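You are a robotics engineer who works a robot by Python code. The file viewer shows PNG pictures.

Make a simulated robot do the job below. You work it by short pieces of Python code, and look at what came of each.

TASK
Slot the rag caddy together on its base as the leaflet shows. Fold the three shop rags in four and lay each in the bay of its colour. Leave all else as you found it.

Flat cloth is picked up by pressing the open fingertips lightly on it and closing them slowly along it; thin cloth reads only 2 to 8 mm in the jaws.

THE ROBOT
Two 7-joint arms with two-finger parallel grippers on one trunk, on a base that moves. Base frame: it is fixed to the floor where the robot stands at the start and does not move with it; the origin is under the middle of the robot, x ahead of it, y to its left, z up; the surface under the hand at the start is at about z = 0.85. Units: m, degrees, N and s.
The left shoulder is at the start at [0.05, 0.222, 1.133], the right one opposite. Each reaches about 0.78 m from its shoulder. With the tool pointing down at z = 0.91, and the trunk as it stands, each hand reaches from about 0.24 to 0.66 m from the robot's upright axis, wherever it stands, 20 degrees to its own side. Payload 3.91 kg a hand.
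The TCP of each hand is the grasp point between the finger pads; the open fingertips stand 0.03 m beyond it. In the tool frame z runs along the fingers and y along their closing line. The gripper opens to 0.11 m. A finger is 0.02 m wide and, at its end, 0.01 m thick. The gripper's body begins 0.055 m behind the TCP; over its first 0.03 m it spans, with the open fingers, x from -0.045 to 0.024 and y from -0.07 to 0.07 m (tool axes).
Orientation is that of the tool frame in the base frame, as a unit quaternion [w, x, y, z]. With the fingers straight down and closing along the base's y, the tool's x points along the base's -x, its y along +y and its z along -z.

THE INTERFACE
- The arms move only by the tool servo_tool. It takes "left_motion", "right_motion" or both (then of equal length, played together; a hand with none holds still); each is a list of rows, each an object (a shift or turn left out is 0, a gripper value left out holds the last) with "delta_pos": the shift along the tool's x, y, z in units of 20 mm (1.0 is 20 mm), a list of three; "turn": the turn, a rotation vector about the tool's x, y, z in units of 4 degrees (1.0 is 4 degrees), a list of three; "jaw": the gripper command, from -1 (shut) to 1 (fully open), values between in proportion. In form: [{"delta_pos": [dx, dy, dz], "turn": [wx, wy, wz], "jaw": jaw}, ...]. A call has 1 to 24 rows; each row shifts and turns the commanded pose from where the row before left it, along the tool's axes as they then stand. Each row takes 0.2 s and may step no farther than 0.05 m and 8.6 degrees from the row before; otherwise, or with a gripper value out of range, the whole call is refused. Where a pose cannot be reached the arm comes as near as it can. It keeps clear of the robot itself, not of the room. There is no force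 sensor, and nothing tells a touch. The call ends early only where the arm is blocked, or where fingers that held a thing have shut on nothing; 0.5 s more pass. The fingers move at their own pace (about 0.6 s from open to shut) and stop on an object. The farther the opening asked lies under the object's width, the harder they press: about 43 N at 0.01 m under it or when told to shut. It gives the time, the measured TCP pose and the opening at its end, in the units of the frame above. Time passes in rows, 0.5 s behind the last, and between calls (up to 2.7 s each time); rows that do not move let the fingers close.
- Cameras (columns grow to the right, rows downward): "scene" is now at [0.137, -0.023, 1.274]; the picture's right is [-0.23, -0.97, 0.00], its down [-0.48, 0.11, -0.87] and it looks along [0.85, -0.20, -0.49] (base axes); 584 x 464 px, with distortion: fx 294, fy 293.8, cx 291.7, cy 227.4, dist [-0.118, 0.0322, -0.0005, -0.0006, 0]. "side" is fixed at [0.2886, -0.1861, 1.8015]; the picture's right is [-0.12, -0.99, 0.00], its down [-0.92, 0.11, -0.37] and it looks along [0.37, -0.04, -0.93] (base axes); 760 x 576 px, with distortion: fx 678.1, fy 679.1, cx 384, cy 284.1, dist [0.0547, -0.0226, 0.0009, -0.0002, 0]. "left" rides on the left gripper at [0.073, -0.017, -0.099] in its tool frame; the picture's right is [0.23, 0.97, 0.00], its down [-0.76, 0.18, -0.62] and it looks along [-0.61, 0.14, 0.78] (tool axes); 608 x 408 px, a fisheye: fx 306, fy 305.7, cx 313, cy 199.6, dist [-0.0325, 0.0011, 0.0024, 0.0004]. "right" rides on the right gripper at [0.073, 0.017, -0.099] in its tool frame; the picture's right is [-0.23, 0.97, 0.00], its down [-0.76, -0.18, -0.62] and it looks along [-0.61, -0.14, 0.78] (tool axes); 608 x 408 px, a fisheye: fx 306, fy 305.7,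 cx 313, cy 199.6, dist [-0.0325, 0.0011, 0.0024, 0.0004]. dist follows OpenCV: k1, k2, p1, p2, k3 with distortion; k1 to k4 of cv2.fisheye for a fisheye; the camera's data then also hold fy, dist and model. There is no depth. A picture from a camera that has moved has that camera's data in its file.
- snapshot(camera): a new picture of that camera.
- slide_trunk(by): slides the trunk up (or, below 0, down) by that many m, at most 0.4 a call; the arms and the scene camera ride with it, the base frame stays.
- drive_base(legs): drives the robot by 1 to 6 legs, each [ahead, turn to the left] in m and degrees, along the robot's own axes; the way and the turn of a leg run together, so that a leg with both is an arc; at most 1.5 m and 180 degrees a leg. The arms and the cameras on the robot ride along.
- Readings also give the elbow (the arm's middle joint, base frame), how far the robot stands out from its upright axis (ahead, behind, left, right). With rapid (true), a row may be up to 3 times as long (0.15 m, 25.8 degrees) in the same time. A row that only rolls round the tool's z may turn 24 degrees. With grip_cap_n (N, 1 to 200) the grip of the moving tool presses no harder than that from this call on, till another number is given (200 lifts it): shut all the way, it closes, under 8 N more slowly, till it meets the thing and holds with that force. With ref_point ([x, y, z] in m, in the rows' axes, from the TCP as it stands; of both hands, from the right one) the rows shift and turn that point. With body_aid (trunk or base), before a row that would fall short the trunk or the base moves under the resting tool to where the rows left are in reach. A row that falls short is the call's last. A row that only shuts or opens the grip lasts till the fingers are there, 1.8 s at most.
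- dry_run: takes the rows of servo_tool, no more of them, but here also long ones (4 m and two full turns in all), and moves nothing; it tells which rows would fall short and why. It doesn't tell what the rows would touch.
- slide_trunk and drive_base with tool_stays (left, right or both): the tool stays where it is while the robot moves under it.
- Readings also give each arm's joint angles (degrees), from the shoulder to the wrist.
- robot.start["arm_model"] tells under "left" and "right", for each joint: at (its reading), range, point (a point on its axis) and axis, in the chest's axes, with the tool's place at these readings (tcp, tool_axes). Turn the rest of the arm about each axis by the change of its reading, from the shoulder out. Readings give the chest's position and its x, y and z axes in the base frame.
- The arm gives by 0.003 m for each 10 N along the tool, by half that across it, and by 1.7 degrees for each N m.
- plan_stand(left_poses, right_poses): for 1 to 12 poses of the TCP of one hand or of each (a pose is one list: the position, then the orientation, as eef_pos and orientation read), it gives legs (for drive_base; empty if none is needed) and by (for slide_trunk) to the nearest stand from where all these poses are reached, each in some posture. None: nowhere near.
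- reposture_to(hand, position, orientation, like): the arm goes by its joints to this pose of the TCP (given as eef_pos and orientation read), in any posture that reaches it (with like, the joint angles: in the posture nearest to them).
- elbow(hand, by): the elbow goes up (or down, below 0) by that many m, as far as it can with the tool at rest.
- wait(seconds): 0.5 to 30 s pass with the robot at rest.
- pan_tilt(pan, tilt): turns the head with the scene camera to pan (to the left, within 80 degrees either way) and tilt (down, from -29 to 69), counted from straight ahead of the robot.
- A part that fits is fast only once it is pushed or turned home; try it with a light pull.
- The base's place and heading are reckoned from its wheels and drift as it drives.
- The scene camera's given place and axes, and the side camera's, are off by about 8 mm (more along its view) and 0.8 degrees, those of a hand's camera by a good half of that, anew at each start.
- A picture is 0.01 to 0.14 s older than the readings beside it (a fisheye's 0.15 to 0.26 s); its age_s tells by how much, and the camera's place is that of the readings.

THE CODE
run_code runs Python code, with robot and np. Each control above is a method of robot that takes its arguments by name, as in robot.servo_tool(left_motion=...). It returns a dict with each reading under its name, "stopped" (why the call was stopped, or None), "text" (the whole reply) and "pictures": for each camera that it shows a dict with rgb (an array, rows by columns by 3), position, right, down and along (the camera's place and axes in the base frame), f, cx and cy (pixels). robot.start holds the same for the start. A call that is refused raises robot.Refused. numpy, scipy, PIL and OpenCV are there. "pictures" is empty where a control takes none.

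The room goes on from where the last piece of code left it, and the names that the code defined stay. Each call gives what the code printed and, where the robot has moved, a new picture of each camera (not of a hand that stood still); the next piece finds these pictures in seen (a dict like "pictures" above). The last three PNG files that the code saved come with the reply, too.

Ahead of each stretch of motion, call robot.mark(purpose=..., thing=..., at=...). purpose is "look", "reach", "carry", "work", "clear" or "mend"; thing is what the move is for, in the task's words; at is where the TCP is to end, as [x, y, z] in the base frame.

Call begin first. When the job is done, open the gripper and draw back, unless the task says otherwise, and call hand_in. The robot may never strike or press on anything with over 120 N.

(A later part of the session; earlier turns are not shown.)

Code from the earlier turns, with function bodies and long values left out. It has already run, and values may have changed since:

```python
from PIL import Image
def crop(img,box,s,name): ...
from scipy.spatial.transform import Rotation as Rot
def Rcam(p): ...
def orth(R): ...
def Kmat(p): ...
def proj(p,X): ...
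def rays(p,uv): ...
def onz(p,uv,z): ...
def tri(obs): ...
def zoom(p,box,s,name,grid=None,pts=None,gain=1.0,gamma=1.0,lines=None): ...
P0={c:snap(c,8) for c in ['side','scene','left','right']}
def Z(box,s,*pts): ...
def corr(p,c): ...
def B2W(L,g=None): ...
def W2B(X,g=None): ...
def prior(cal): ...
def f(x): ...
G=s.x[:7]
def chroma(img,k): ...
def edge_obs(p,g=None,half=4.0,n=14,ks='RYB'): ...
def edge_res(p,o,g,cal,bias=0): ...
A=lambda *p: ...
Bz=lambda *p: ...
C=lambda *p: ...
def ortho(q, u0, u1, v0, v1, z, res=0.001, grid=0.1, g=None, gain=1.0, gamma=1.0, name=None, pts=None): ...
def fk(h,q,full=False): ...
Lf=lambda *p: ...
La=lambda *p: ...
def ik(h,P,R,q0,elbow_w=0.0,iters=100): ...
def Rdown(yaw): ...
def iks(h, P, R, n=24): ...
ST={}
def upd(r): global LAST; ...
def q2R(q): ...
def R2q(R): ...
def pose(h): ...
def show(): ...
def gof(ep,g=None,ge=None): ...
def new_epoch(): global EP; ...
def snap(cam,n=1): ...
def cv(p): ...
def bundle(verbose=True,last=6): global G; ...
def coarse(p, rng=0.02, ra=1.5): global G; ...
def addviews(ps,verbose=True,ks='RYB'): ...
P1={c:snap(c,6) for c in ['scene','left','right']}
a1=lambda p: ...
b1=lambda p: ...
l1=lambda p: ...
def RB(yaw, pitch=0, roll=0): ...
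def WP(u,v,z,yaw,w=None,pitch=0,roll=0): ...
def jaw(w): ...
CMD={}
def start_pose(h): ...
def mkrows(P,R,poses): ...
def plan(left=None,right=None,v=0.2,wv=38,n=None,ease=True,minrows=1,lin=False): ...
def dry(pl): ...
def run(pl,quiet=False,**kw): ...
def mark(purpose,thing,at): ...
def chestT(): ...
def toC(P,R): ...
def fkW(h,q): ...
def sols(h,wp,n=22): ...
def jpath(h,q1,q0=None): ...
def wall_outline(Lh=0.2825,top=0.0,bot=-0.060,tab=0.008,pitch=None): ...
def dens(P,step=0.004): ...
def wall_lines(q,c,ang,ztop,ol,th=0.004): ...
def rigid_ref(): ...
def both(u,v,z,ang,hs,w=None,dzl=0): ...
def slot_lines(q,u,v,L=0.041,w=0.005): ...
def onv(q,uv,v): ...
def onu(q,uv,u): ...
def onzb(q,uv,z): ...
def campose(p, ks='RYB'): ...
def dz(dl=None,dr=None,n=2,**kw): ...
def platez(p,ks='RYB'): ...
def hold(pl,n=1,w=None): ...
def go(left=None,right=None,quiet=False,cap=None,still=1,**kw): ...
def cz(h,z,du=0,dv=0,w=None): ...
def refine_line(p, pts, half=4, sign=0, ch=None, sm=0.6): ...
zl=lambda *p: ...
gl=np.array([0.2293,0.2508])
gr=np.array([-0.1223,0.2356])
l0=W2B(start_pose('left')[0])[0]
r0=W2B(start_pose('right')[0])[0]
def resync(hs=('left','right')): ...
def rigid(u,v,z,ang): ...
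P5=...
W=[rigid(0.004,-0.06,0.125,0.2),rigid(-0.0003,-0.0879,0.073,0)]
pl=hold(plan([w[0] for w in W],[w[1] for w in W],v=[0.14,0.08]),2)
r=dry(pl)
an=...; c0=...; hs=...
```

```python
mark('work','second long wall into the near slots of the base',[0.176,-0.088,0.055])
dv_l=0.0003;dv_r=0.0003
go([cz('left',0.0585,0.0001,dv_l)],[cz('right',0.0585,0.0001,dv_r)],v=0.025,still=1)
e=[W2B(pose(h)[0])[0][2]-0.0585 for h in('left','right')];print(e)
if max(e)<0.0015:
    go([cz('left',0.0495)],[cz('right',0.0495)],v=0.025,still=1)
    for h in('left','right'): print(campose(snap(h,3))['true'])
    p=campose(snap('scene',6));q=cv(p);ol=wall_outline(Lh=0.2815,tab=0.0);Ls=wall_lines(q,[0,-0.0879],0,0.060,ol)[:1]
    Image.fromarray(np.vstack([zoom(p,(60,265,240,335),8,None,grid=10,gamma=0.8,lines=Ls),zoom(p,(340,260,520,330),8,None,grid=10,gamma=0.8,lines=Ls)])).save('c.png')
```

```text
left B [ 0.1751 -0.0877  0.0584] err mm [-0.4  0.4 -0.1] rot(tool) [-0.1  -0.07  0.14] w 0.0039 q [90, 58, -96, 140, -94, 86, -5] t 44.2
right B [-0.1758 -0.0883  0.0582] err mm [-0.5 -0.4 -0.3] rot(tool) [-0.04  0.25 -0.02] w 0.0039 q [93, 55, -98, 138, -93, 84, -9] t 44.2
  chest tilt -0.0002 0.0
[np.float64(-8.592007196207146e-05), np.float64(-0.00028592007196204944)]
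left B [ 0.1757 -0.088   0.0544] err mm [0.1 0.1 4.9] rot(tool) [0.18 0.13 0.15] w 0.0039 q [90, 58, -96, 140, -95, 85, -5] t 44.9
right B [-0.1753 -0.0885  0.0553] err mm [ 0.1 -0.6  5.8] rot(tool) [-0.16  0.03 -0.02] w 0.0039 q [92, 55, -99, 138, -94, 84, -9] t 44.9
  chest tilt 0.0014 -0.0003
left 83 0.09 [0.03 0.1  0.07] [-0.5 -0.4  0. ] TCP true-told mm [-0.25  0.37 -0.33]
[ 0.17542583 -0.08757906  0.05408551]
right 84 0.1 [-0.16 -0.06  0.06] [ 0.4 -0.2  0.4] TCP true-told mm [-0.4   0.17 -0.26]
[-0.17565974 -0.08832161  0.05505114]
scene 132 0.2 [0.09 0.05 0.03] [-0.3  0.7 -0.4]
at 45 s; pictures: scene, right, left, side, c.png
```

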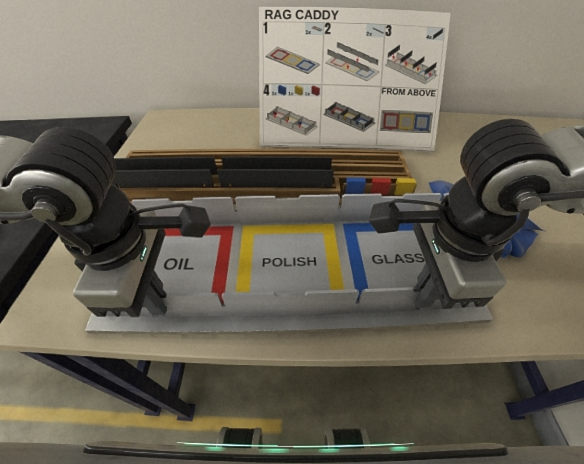

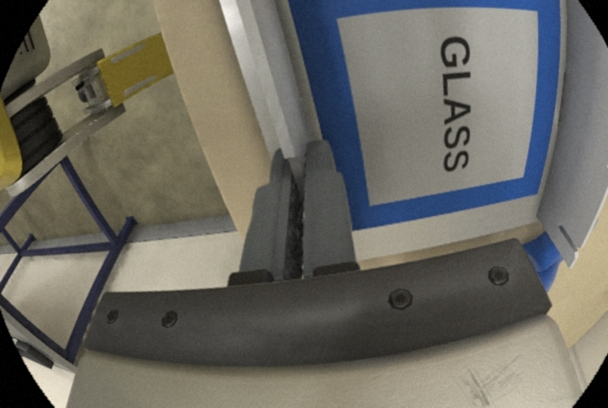

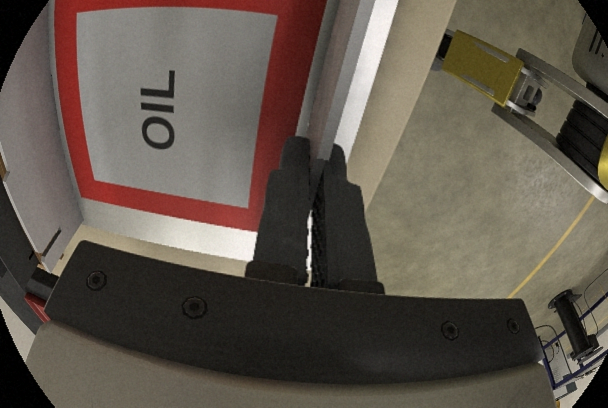

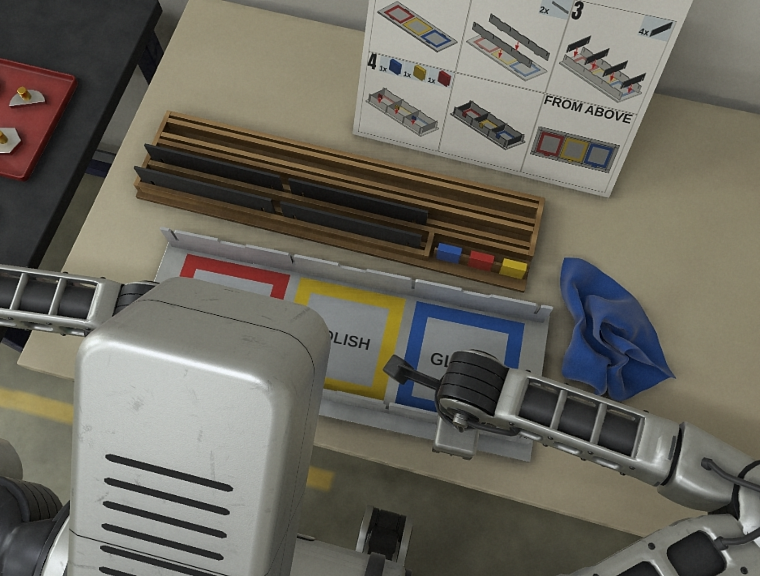

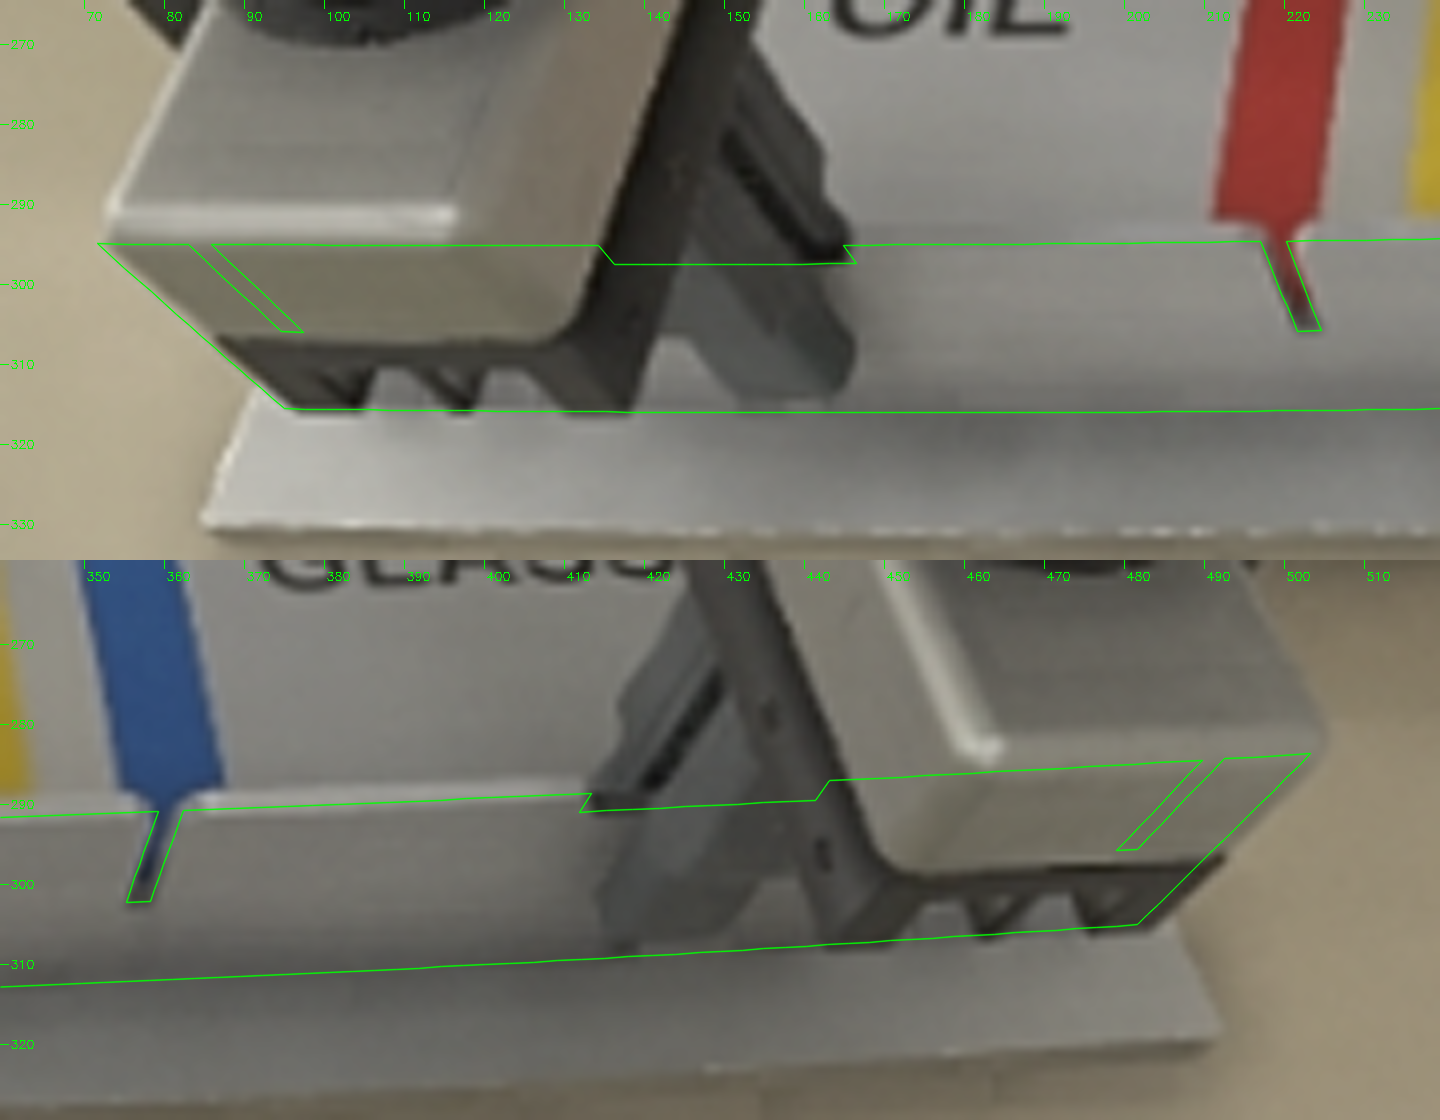

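```python
go([cz('left',0.0559)],[cz('right',0.0567)],v=0.025,still=2);
for h in('left','right'): print(campose(snap(h,3))['true'])
```

```text
left B [ 0.1754 -0.0876  0.0562] err mm [-0.2  0.4  0.3] rot(tool) [-0.1  -0.07  0.14] w 0.0039 q [90, 58, -96, 140, -94, 86, -5] t 45.9
right B [-0.1755 -0.0883  0.056 ] err mm [-0.2 -0.4 -0.7] rot(tool) [-0.04  0.25 -0.02] w 0.0039 q [92, 55, -98, 138, -94, 84, -9] t 45.9
  chest tilt -0.0002 0.0
left 84 0.08 [ 0.07  0.01 -0.01] [-0.1 -0.5  0.3] TCP true-told mm [-0.27  0.1  -0.59]
[ 0.17509552 -0.08752619  0.0556251 ]
right 87 0.09 [-0.07  0.02  0.1 ] [ 0.2 -0.   0.5] TCP true-told mm [-0.43  0.16 -0.28]
[-0.17593951 -0.08814027  0.05573826]
at 46 s; pictures: scene, side
```

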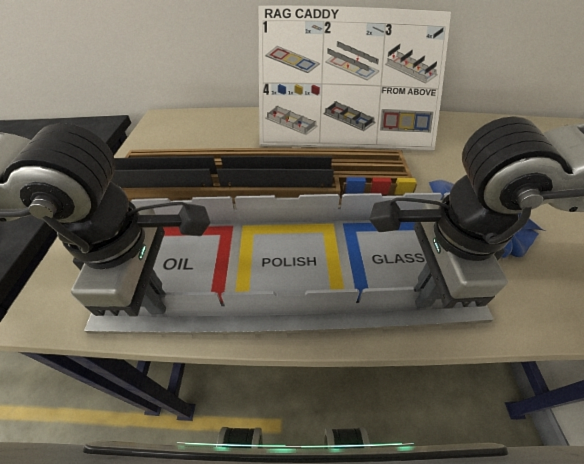

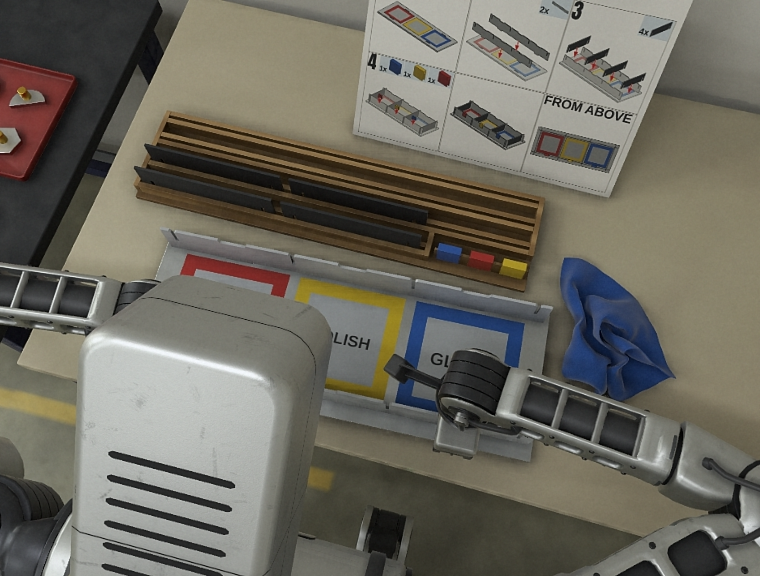

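```python
qs,qc,ql=cv(P0['side']),cv(P1['scene']),cv(P1['left'])
def dark_outline(Lh=0.1055,H=0.06,s=None):
    s=s or G[4]/2
    return np.array([(-Lh,-H),(-Lh,0),(Lh,0),(Lh,-H),(s+.002,-H),(s+.002,-H/2),(s-.002,-H/2),(s-.002,-H),(-s+.002,-H),(-s+.002,-H/2),(-s-.002,-H/2),(-s-.002,-H),(-Lh,-H)])
DK={'FL':[0.2465,0.1708,2.3],'BL':[0.2458,0.2118,2.3],'FR':[0.0215,0.1614,2.3],'BR':[0.0198,0.2026,2.3]}
def dklines(q): return sum([wall_lines(q,d[:2],d[2],0.058,dark_outline())[:1] for d in DK.values()],[])
Image.fromarray(np.vstack([zoom(P1['scene'],(80,168,230,215),9,None,gamma=0.6,lines=dklines(qc)),zoom(P1['scene'],(195,168,345,215),9,None,gamma=0.6,lines=dklines(qc))])).save('a.png')
Image.fromarray(np.vstack([zoom(P0['side'],(125,135,305,220),7,None,gamma=0.6,lines=dklines(qs)),zoom(P0['side'],(260,170,440,255),7,None,gamma=0.6,lines=dklines(qs))])).save('b.png')
zoom(P1['left'],(175,60,600,240),3.4,'c.png',gamma=0.6,lines=dklines(ql));
```

```text
at 46 s; pictures: a.png, b.png, c.png
```

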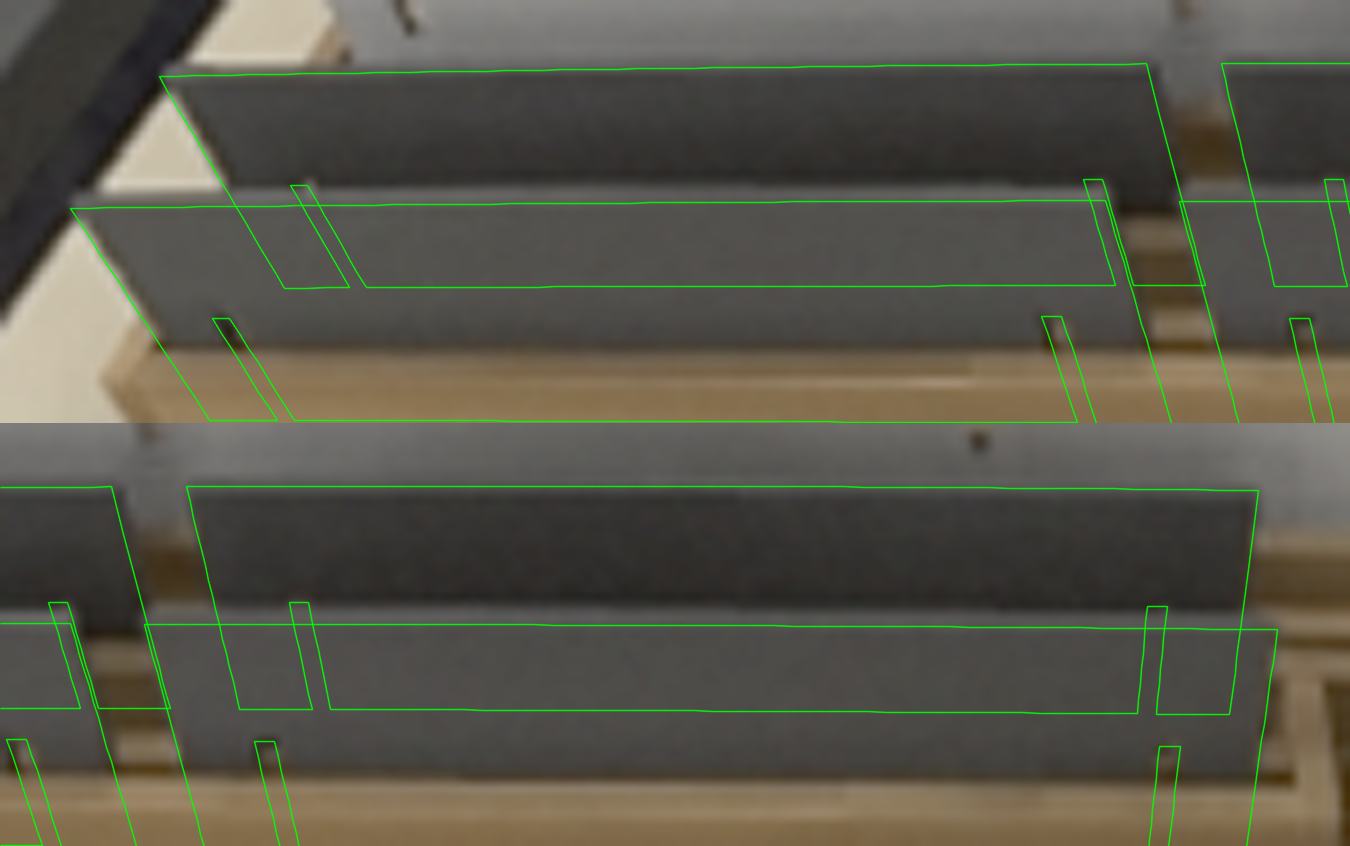

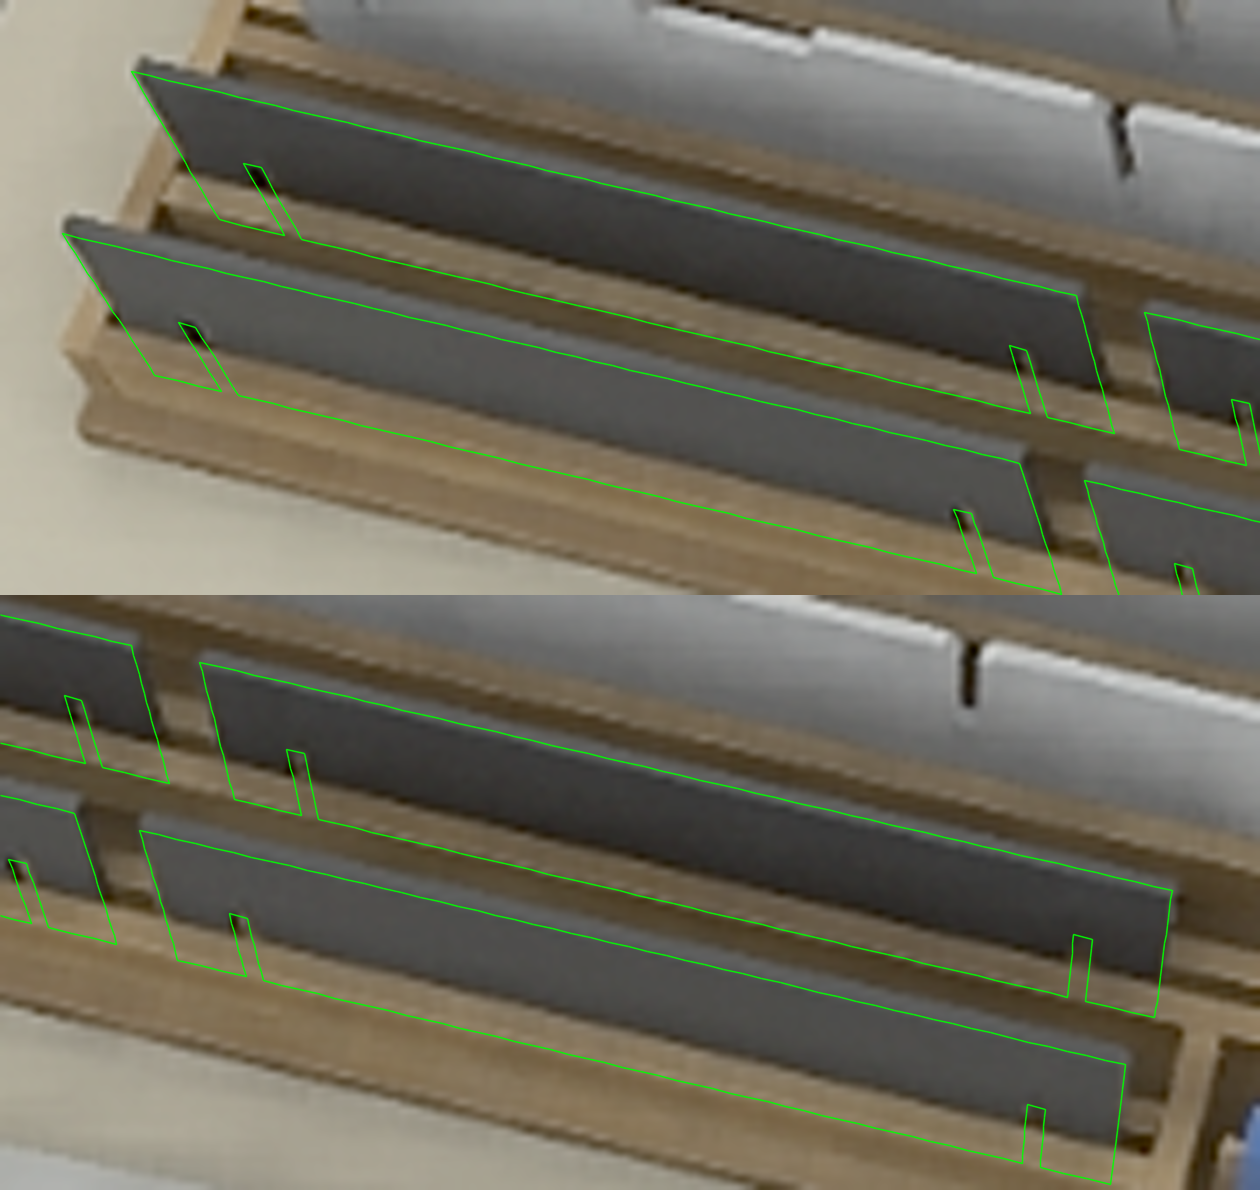

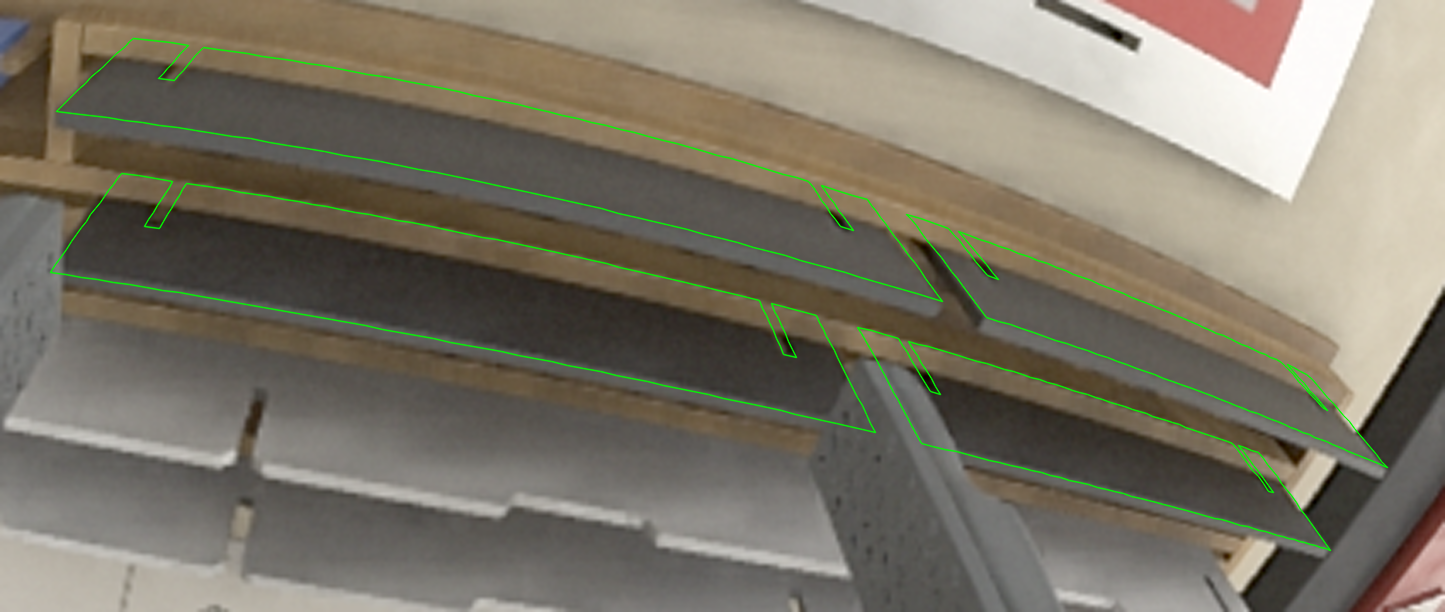

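```python
DK={'FL':[0.2461,0.1708,2.35],'BL':[0.2454,0.2112,2.35],'FR':[0.0214,0.1612,2.35],'BR':[0.0197,0.2020,2.35]}
mark('clear','second long wall of the rag caddy',[0.176,-0.088,0.115])
pl=hold(plan([cz('left',0.0528)],[cz('right',0.0537)],v=0.03),1)
pl=hold(pl,1,0.028);run(pl)
gl=np.array(DK['BL'][:2]);gr=np.array(DK['FR'][:2])
mark('reach','cross walls of the rag caddy',[*gl,0.058])
l0=W2B(start_pose('left')[0])[0];r0=W2B(start_pose('right')[0])[0]
resync()
pl=plan([cz('left',0.10),WP(l0[0]+0.006,l0[1]+0.025,0.122,89.7),WP(gl[0]-0.006,gl[1]-0.025,0.122,87.8),WP(*gl,0.103,87.65)],
        [cz('right',0.10),WP(r0[0]+0.014,r0[1]+0.022,0.122,-90.3),WP(gr[0]-0.016,gr[1]-0.022,0.122,-92.2),WP(*gr,0.103,-92.35)],v=[0.12,0.14,0.22,0.1])
pl=hold(pl,2)
r=dry(pl)
if 'short' not in r['text']:
    run(pl);P7={c:snap(c,6) for c in ['left','right']}
    ims=[]
    for h,k in(('left','BL'),('right','FR')):
        q=cv(P7[h]);d=DK[k];ims.append(zoom(P7[h],(220,0,420,290),3.5,None,gamma=0.6,lines=wall_lines(q,d[:2],d[2],0.058,dark_outline()[1:3])))
    Image.fromarray(np.hstack(ims)).save('a.png')
```

```text
left B [ 0.1752 -0.0875  0.0533] err mm [-0.3  0.6  0.5] rot(tool) [0.02 0.16 0.14] w 0.0279 q [89, 58, -96, 140, -95, 85, -5] t 46.8
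right B [-0.1753 -0.0883  0.0534] err mm [ 0.  -0.3 -0.3] rot(tool) [-0.    0.   -0.02] w 0.0279 q [92, 55, -99, 138, -94, 84, -9] t 46.8
15 rows; every row is in reach
left B [0.2466 0.2111 0.1026] err mm [ 1.2 -0.1 -0.4] rot(tool) [-0.09 -0.06 -0.32] w 0.0279 q [93, 33, -91, 59, -88, 92, -64] t 49.9
right B [0.0215 0.1613 0.1032] err mm [0.1 0.1 0.2] rot(tool) [ 0.09  0.06 -0.16] w 0.0279 q [95, -4, -94, 49, -84, 90, -37] t 49.9
at 50 s; pictures: scene, right, left, side, a.png
```

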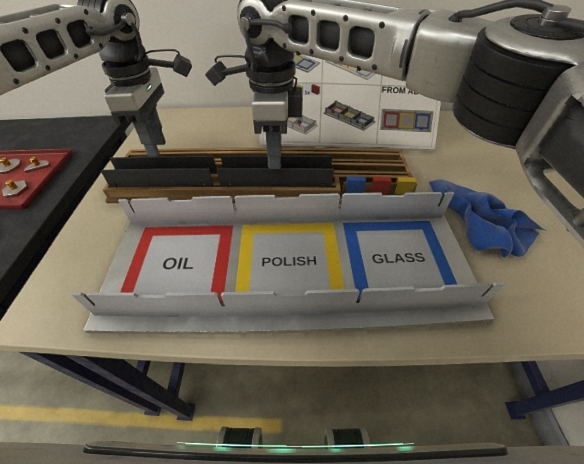

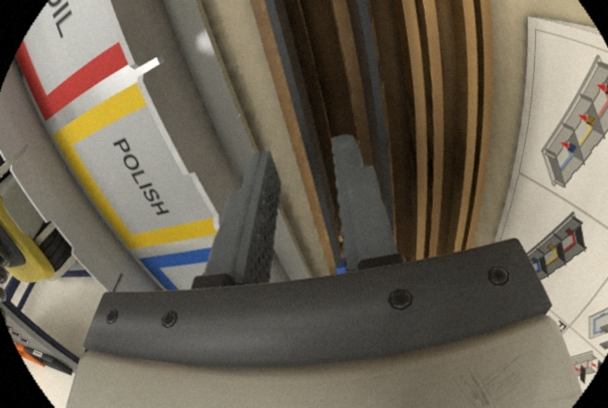

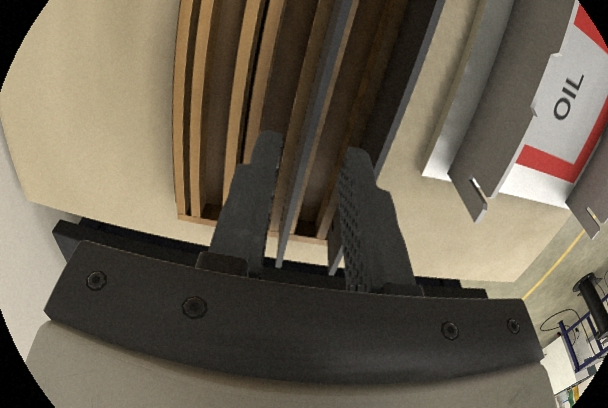

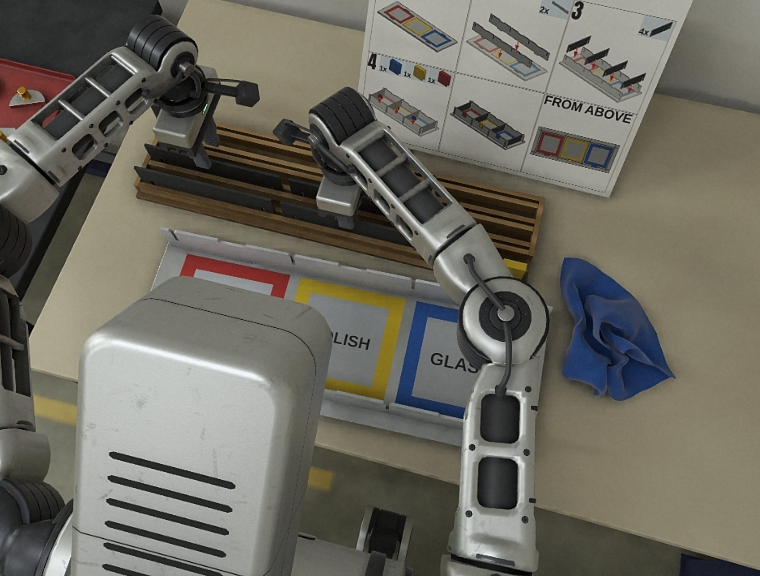

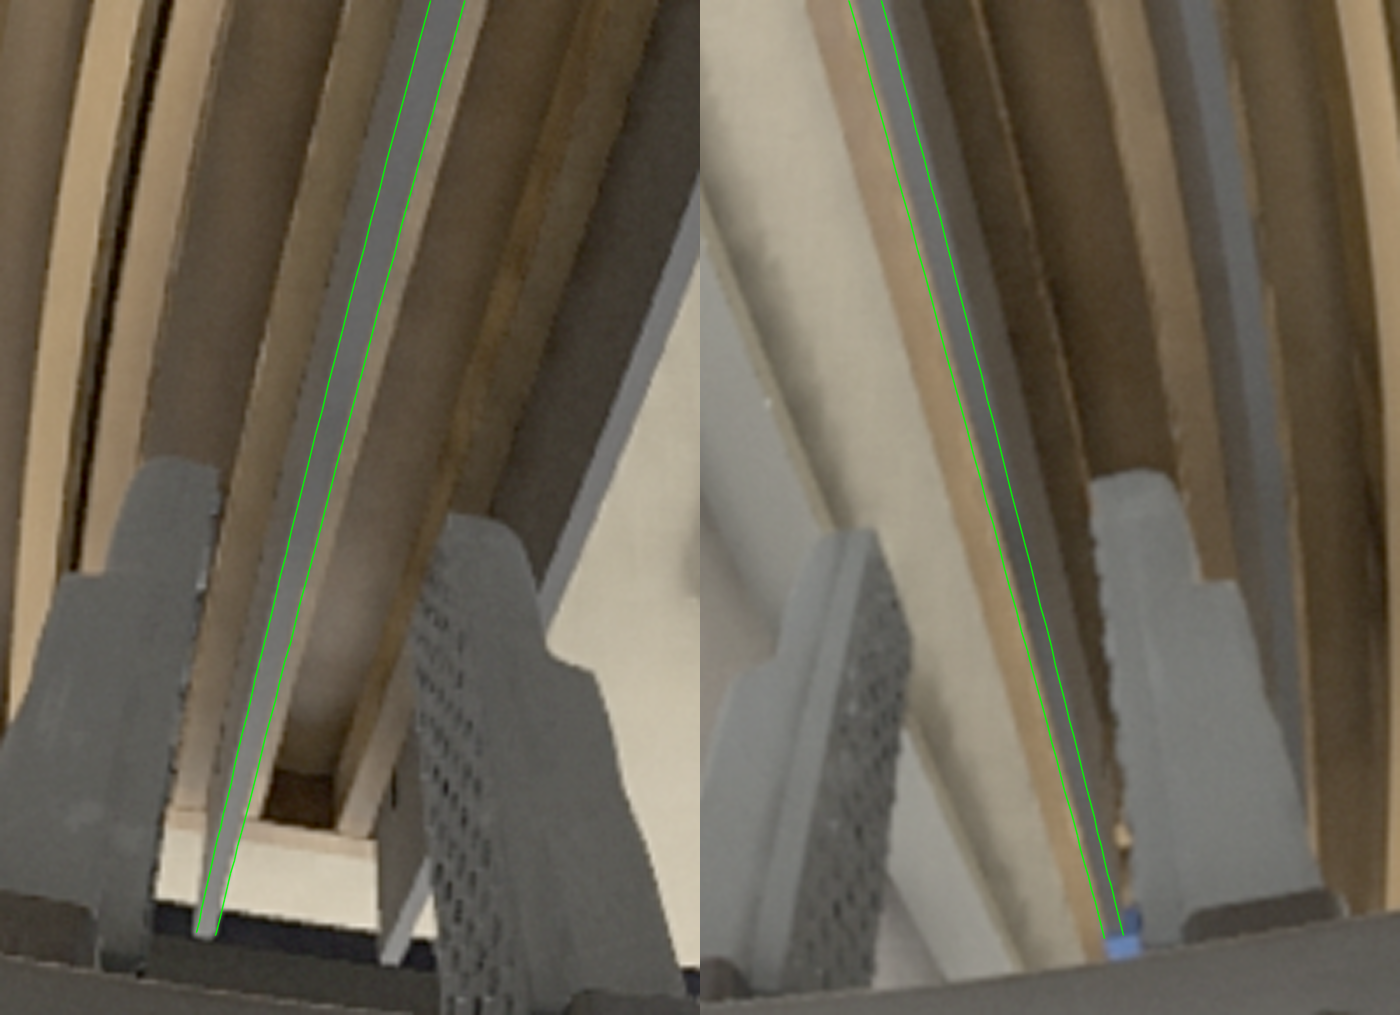

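```python
resync()
gl=np.array([0.2459,0.2114]);gr=np.array([0.0214,0.1616])
pl=plan([WP(*gl,0.058,87.65)],[WP(*gr,0.058,-92.35)],v=0.09)
pl=hold(hold(pl,1),1,0.0);run(pl)
assert min(ST['left_gripper_width'],ST['right_gripper_width'])>0.002
g1={h:W2B(pose(h)[0])[0] for h in('left','right')}
Pg=snap('scene',4)
p_=G[4]
mark('carry','cross walls of the rag caddy',[1.5*p_,0,0.126])
pl=plan([cz('left',0.115),WP(gl[0]+0.001,gl[1]-0.012,0.143,84),WP(1.5*p_-0.003,0.03,0.143,10),WP(1.5*p_,0,0.126,0)],
        [cz('right',0.115),WP(gr[0]-0.006,gr[1]-0.01,0.143,-89),WP(-0.5*p_+0.015,0.022,0.143,-10),WP(-0.5*p_,0,0.126,0)],v=[0.1,0.12,0.2,0.08],wv=40)
pl=hold(pl,2)
r=dry(pl)
if 'short' not in r['text']: run(pl)
```

```text
left B [0.2458 0.2112 0.0582] err mm [-0.1 -0.2  0.2] rot(tool) [-0.09 -0.06  0.1 ] w 0.0036 q [89, 33, -92, 59, -90, 87, -64] t 51.6
right B [0.0215 0.1618 0.0579] err mm [ 0.1  0.2 -0.1] rot(tool) [0.09 0.06 0.35] w 0.0036 q [90, -4, -96, 49, -86, 86, -36] t 51.6
19 rows; every row is in reach
left B [2.642e-01 2.000e-04 1.260e-01] err mm [0.6 0.2 0. ] rot(tool) [-0.07  0.25  0.14] w 0.0036 q [95, 68, -86, 121, -84, 96, -124] t 55.5
right B [-0.0877 -0.0002  0.1254] err mm [ 0.2 -0.2 -0.6] rot(tool) [-0.11  0.02  0.02] w 0.0036 q [96, 32, -88, 112, -83, 93, -101] t 55.5
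at 56 s; pictures: scene, right, left, side
```

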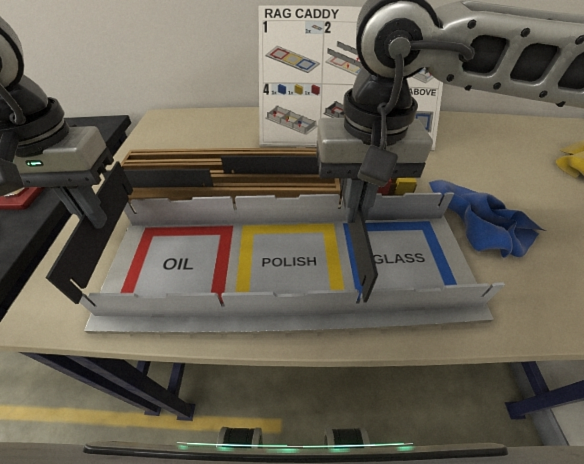

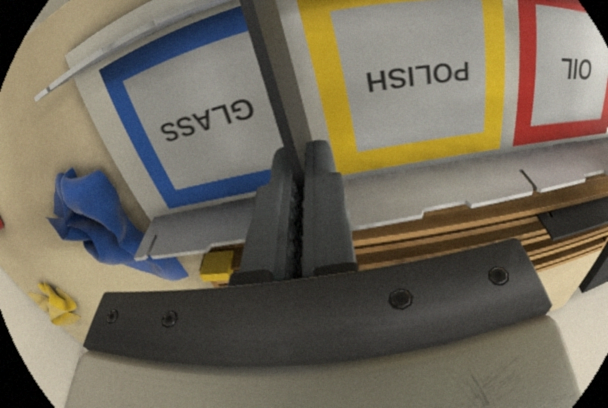

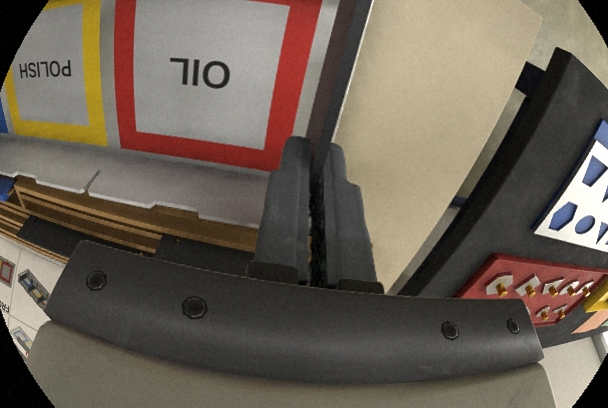

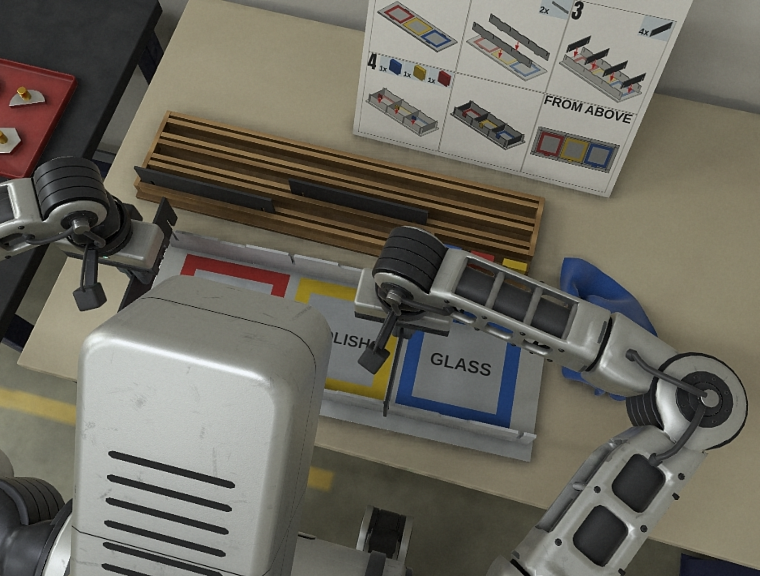

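```python
P8={c:snap(c,8) for c in ['scene','side','left','right']}
for h in('left','right'): print(campose(P8[h])['true'])
P8['scene']['d']=P5['scene']['d']
olw=wall_outline(Lh=0.2815,tab=0.0)
def caddy_lines(q,cross,ztop,long=True):
    Ls=[]
    if long:
        for v in(-G[4]/2,G[4]/2): Ls+=wall_lines(q,[0,v],0,0.060,olw)[:1]
    for u in cross:
        cu=W2B(q['position'])[0][0];Ls+=[wall_lines(q,[u,0],90,ztop,dark_outline())[1 if cu<u else 0]]
    return Ls
q=cv(P8['scene']);Ls=caddy_lines(q,[1.5*G[4],-0.5*G[4]],0.126)
Image.fromarray(np.hstack([zoom(P8['scene'],(40,155,150,325),6,None,gamma=0.6),zoom(P8['scene'],(40,155,150,325),6,None,gamma=0.6,lines=Ls)])).save('a.png')
Image.fromarray(np.hstack([zoom(P8['scene'],(335,210,395,320),9,None,gamma=0.6),zoom(P8['scene'],(335,210,395,320),9,None,gamma=0.6,lines=Ls)])).save('b.png')
q=cv(P8['side']);Ls=caddy_lines(q,[1.5*G[4],-0.5*G[4]],0.126)
Image.fromarray(np.hstack([zoom(P8['side'],(135,190,205,280),9,None,gamma=0.6,lines=Ls),zoom(P8['side'],(360,335,430,425),9,None,gamma=0.6,lines=Ls)])).save('c.png')
```

```text
left 121 0.06 [-0.06 -0.07  0.12] [-0.7 -0.   0.5] TCP true-told mm [-0.71  0.53 -0.35]
[0.26352498 0.00075031 0.12566657]
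right 204 0.12 [-0.18  0.04  0.08] [-1.4 -0.2 -0.1] TCP true-told mm [-1.25 -0.22  0.17]
[-0.08896743 -0.00040198  0.12557956]
at 56 s; pictures: a.png, b.png, c.png
```

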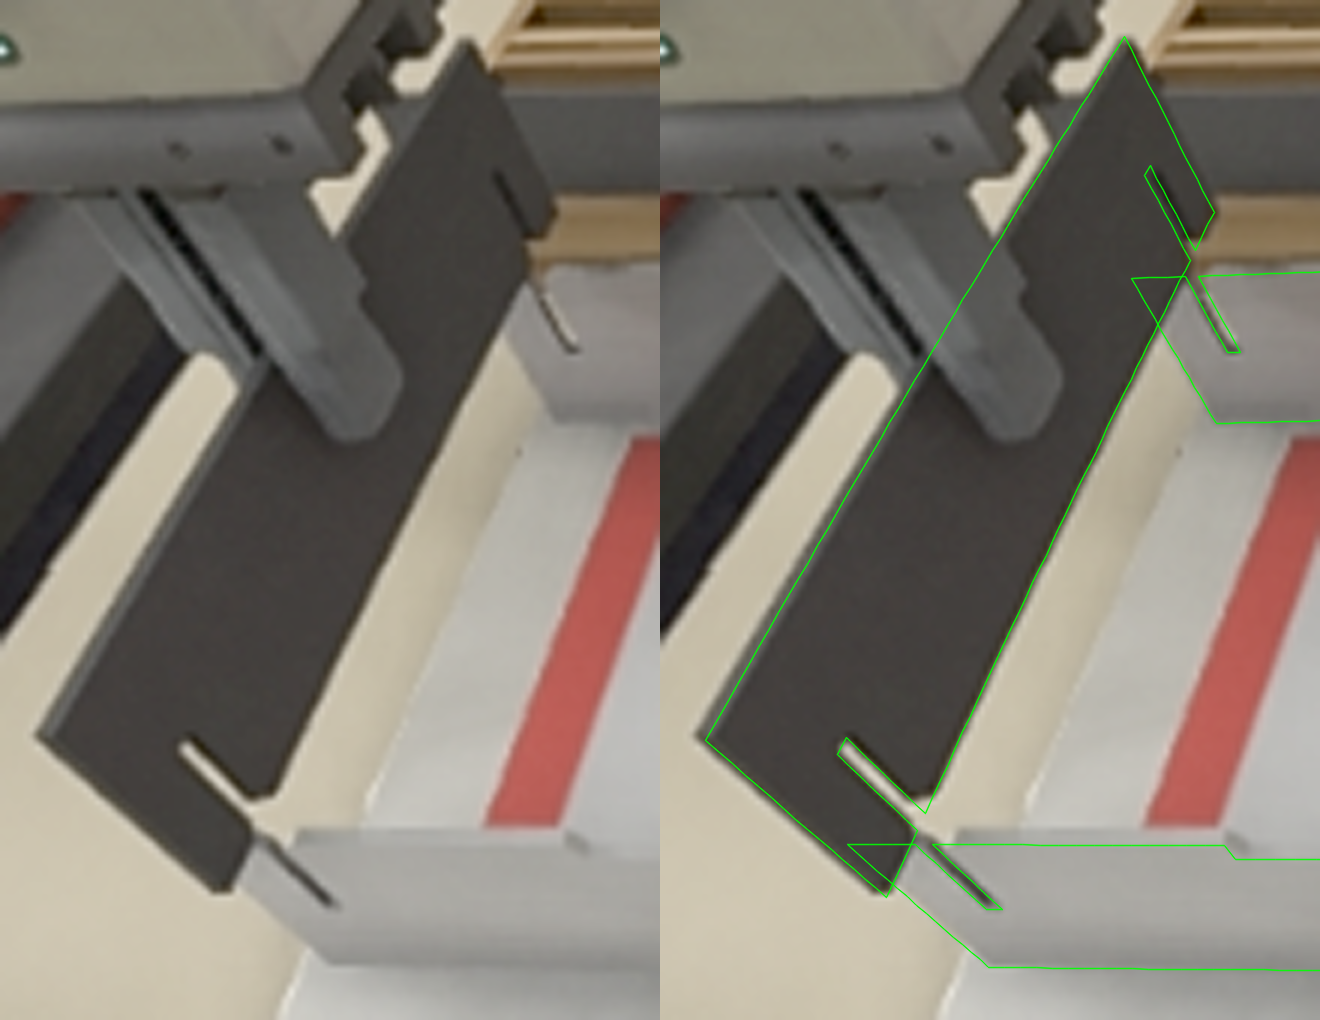

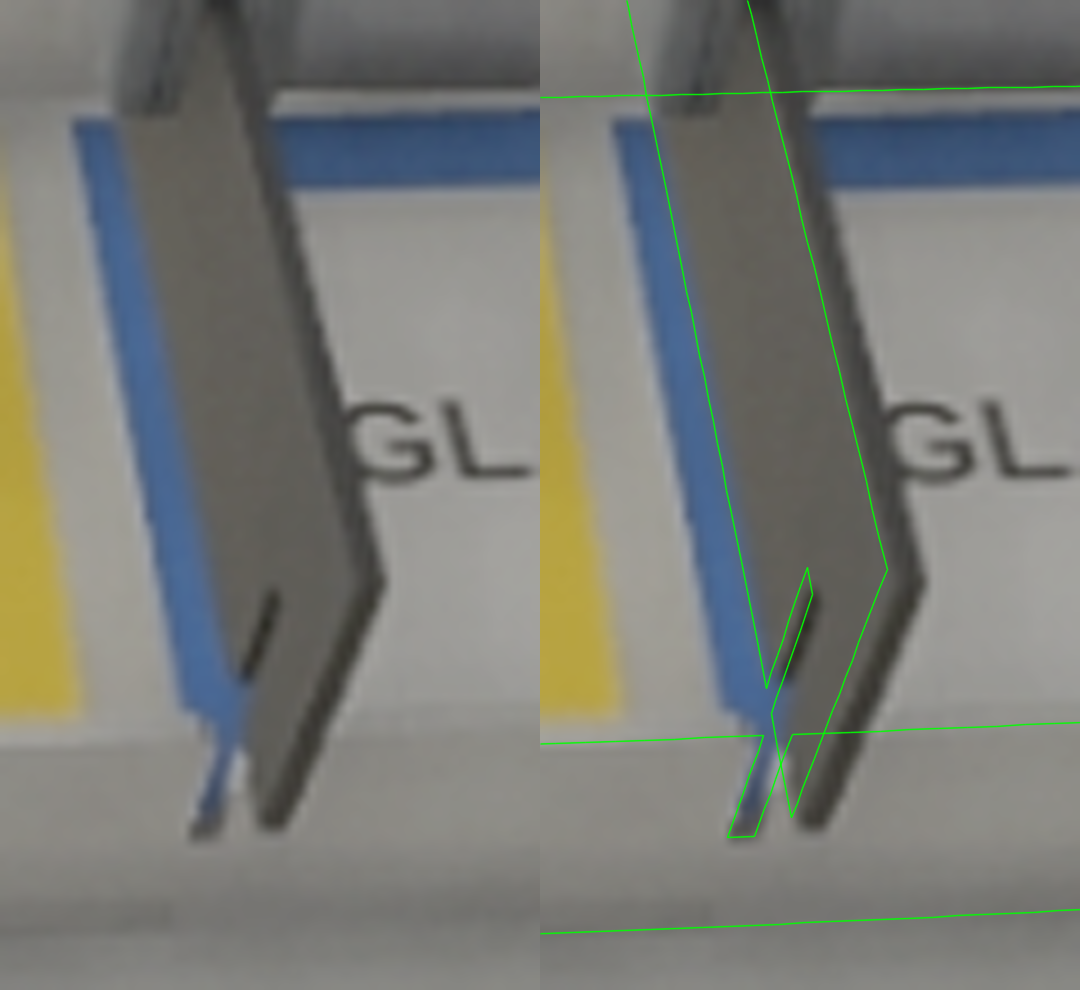

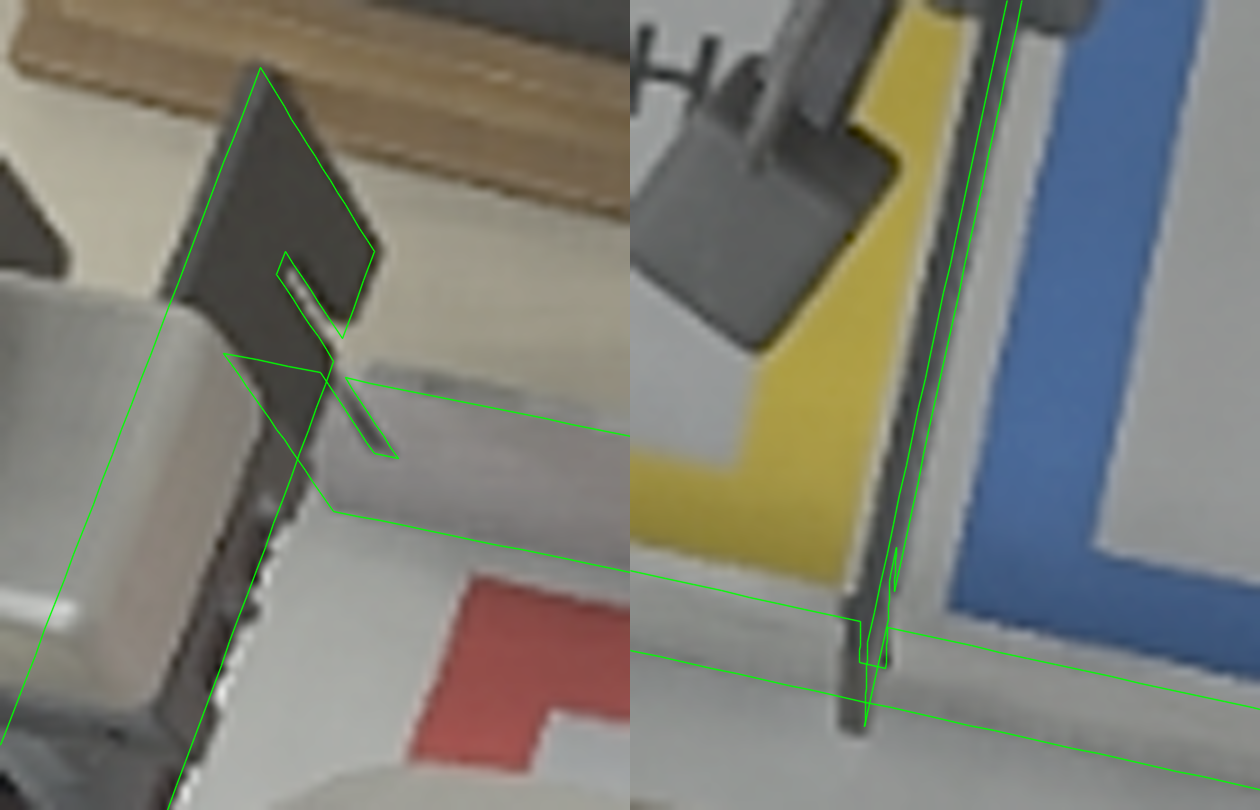

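```python
mark('work','cross walls into the slots of the long walls',[1.5*G[4],0,0.060])
def lower_cross(dl,dr,zs=0.060):
    go([cz('left',0.112,*dl),cz('left',0.093,*dl),cz('left',0.081,*dl)],[cz('right',0.112,*dr),cz('right',0.093,*dr),cz('right',0.081,*dr)],v=[0.05,0.05,0.025],lin=True,still=0)
    e=[W2B(pose(h)[0])[0][2]-0.081 for h in('left','right')];print(e)
    if max(e)<0.0015:
        go([cz('left',0.063),cz('left',zs-0.005)],[cz('right',0.063),cz('right',zs-0.005)],v=[0.05,0.025],lin=True,still=1)
        for h in('left','right'): print(campose(snap(h,3))['true'])
        return True
lower_cross((0.0003,0),(0.001,0.0012))
p=snap('scene',6);p['d']=P5['scene']['d']
q=cv(p);Ls=caddy_lines(q,[1.5*G[4],-0.5*G[4]],0.060)
Image.fromarray(np.hstack([zoom(p,(55,185,165,335),6,None,gamma=0.6,lines=Ls),zoom(p,(310,185,420,335),6,None,gamma=0.6,lines=Ls)])).save('a.png')
```

```text
left B [ 0.2646 -0.      0.0807] err mm [ 0.7 -0.  -0.3] rot(tool) [-0.21  0.15 -0.09] w 0.0036 q [91, 68, -91, 122, -90, 90, -124] t 57.4
right B [-0.0867  0.0011  0.0804] err mm [ 0.1 -0.1 -0.6] rot(tool) [0.   0.   0.02] w 0.0036 q [91, 32, -91, 113, -89, 89, -101] t 57.4
  chest tilt 0.0 -0.0001
[np.float64(-0.00028592007196208413), np.float64(-0.0005859200719620511)]
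left B [ 0.2646 -0.0003  0.0602] err mm [ 0.7 -0.3  5.2] rot(tool) [-0.11  0.02  0.02] w 0.0036 q [88, 68, -92, 122, -93, 87, -124] t 58.6
right B [-0.0869  0.0013  0.0598] err mm [0.  0.1 4.8] rot(tool) [-0.09  0.13  0.14] w 0.0036 q [89, 32, -93, 112, -92, 87, -101] t 58.6
  chest tilt 0.0015 0.0003
left 80 0.05 [ 0.02 -0.05  0.03] [-0.7  0.2  0.3] TCP true-told mm [-0.75  0.48 -0.2 ]
[2.63819185e-01 1.57866948e-04 6.00164375e-02]
right 183 0.1 [-0.09 -0.07  0.1 ] [-0.8 -0.1  0.2] TCP true-told mm [-1.01 -0.01 -0.11]
[-0.08788006  0.00131254  0.05970676]
at 59 s; pictures: scene, right, left, side, a.png
```

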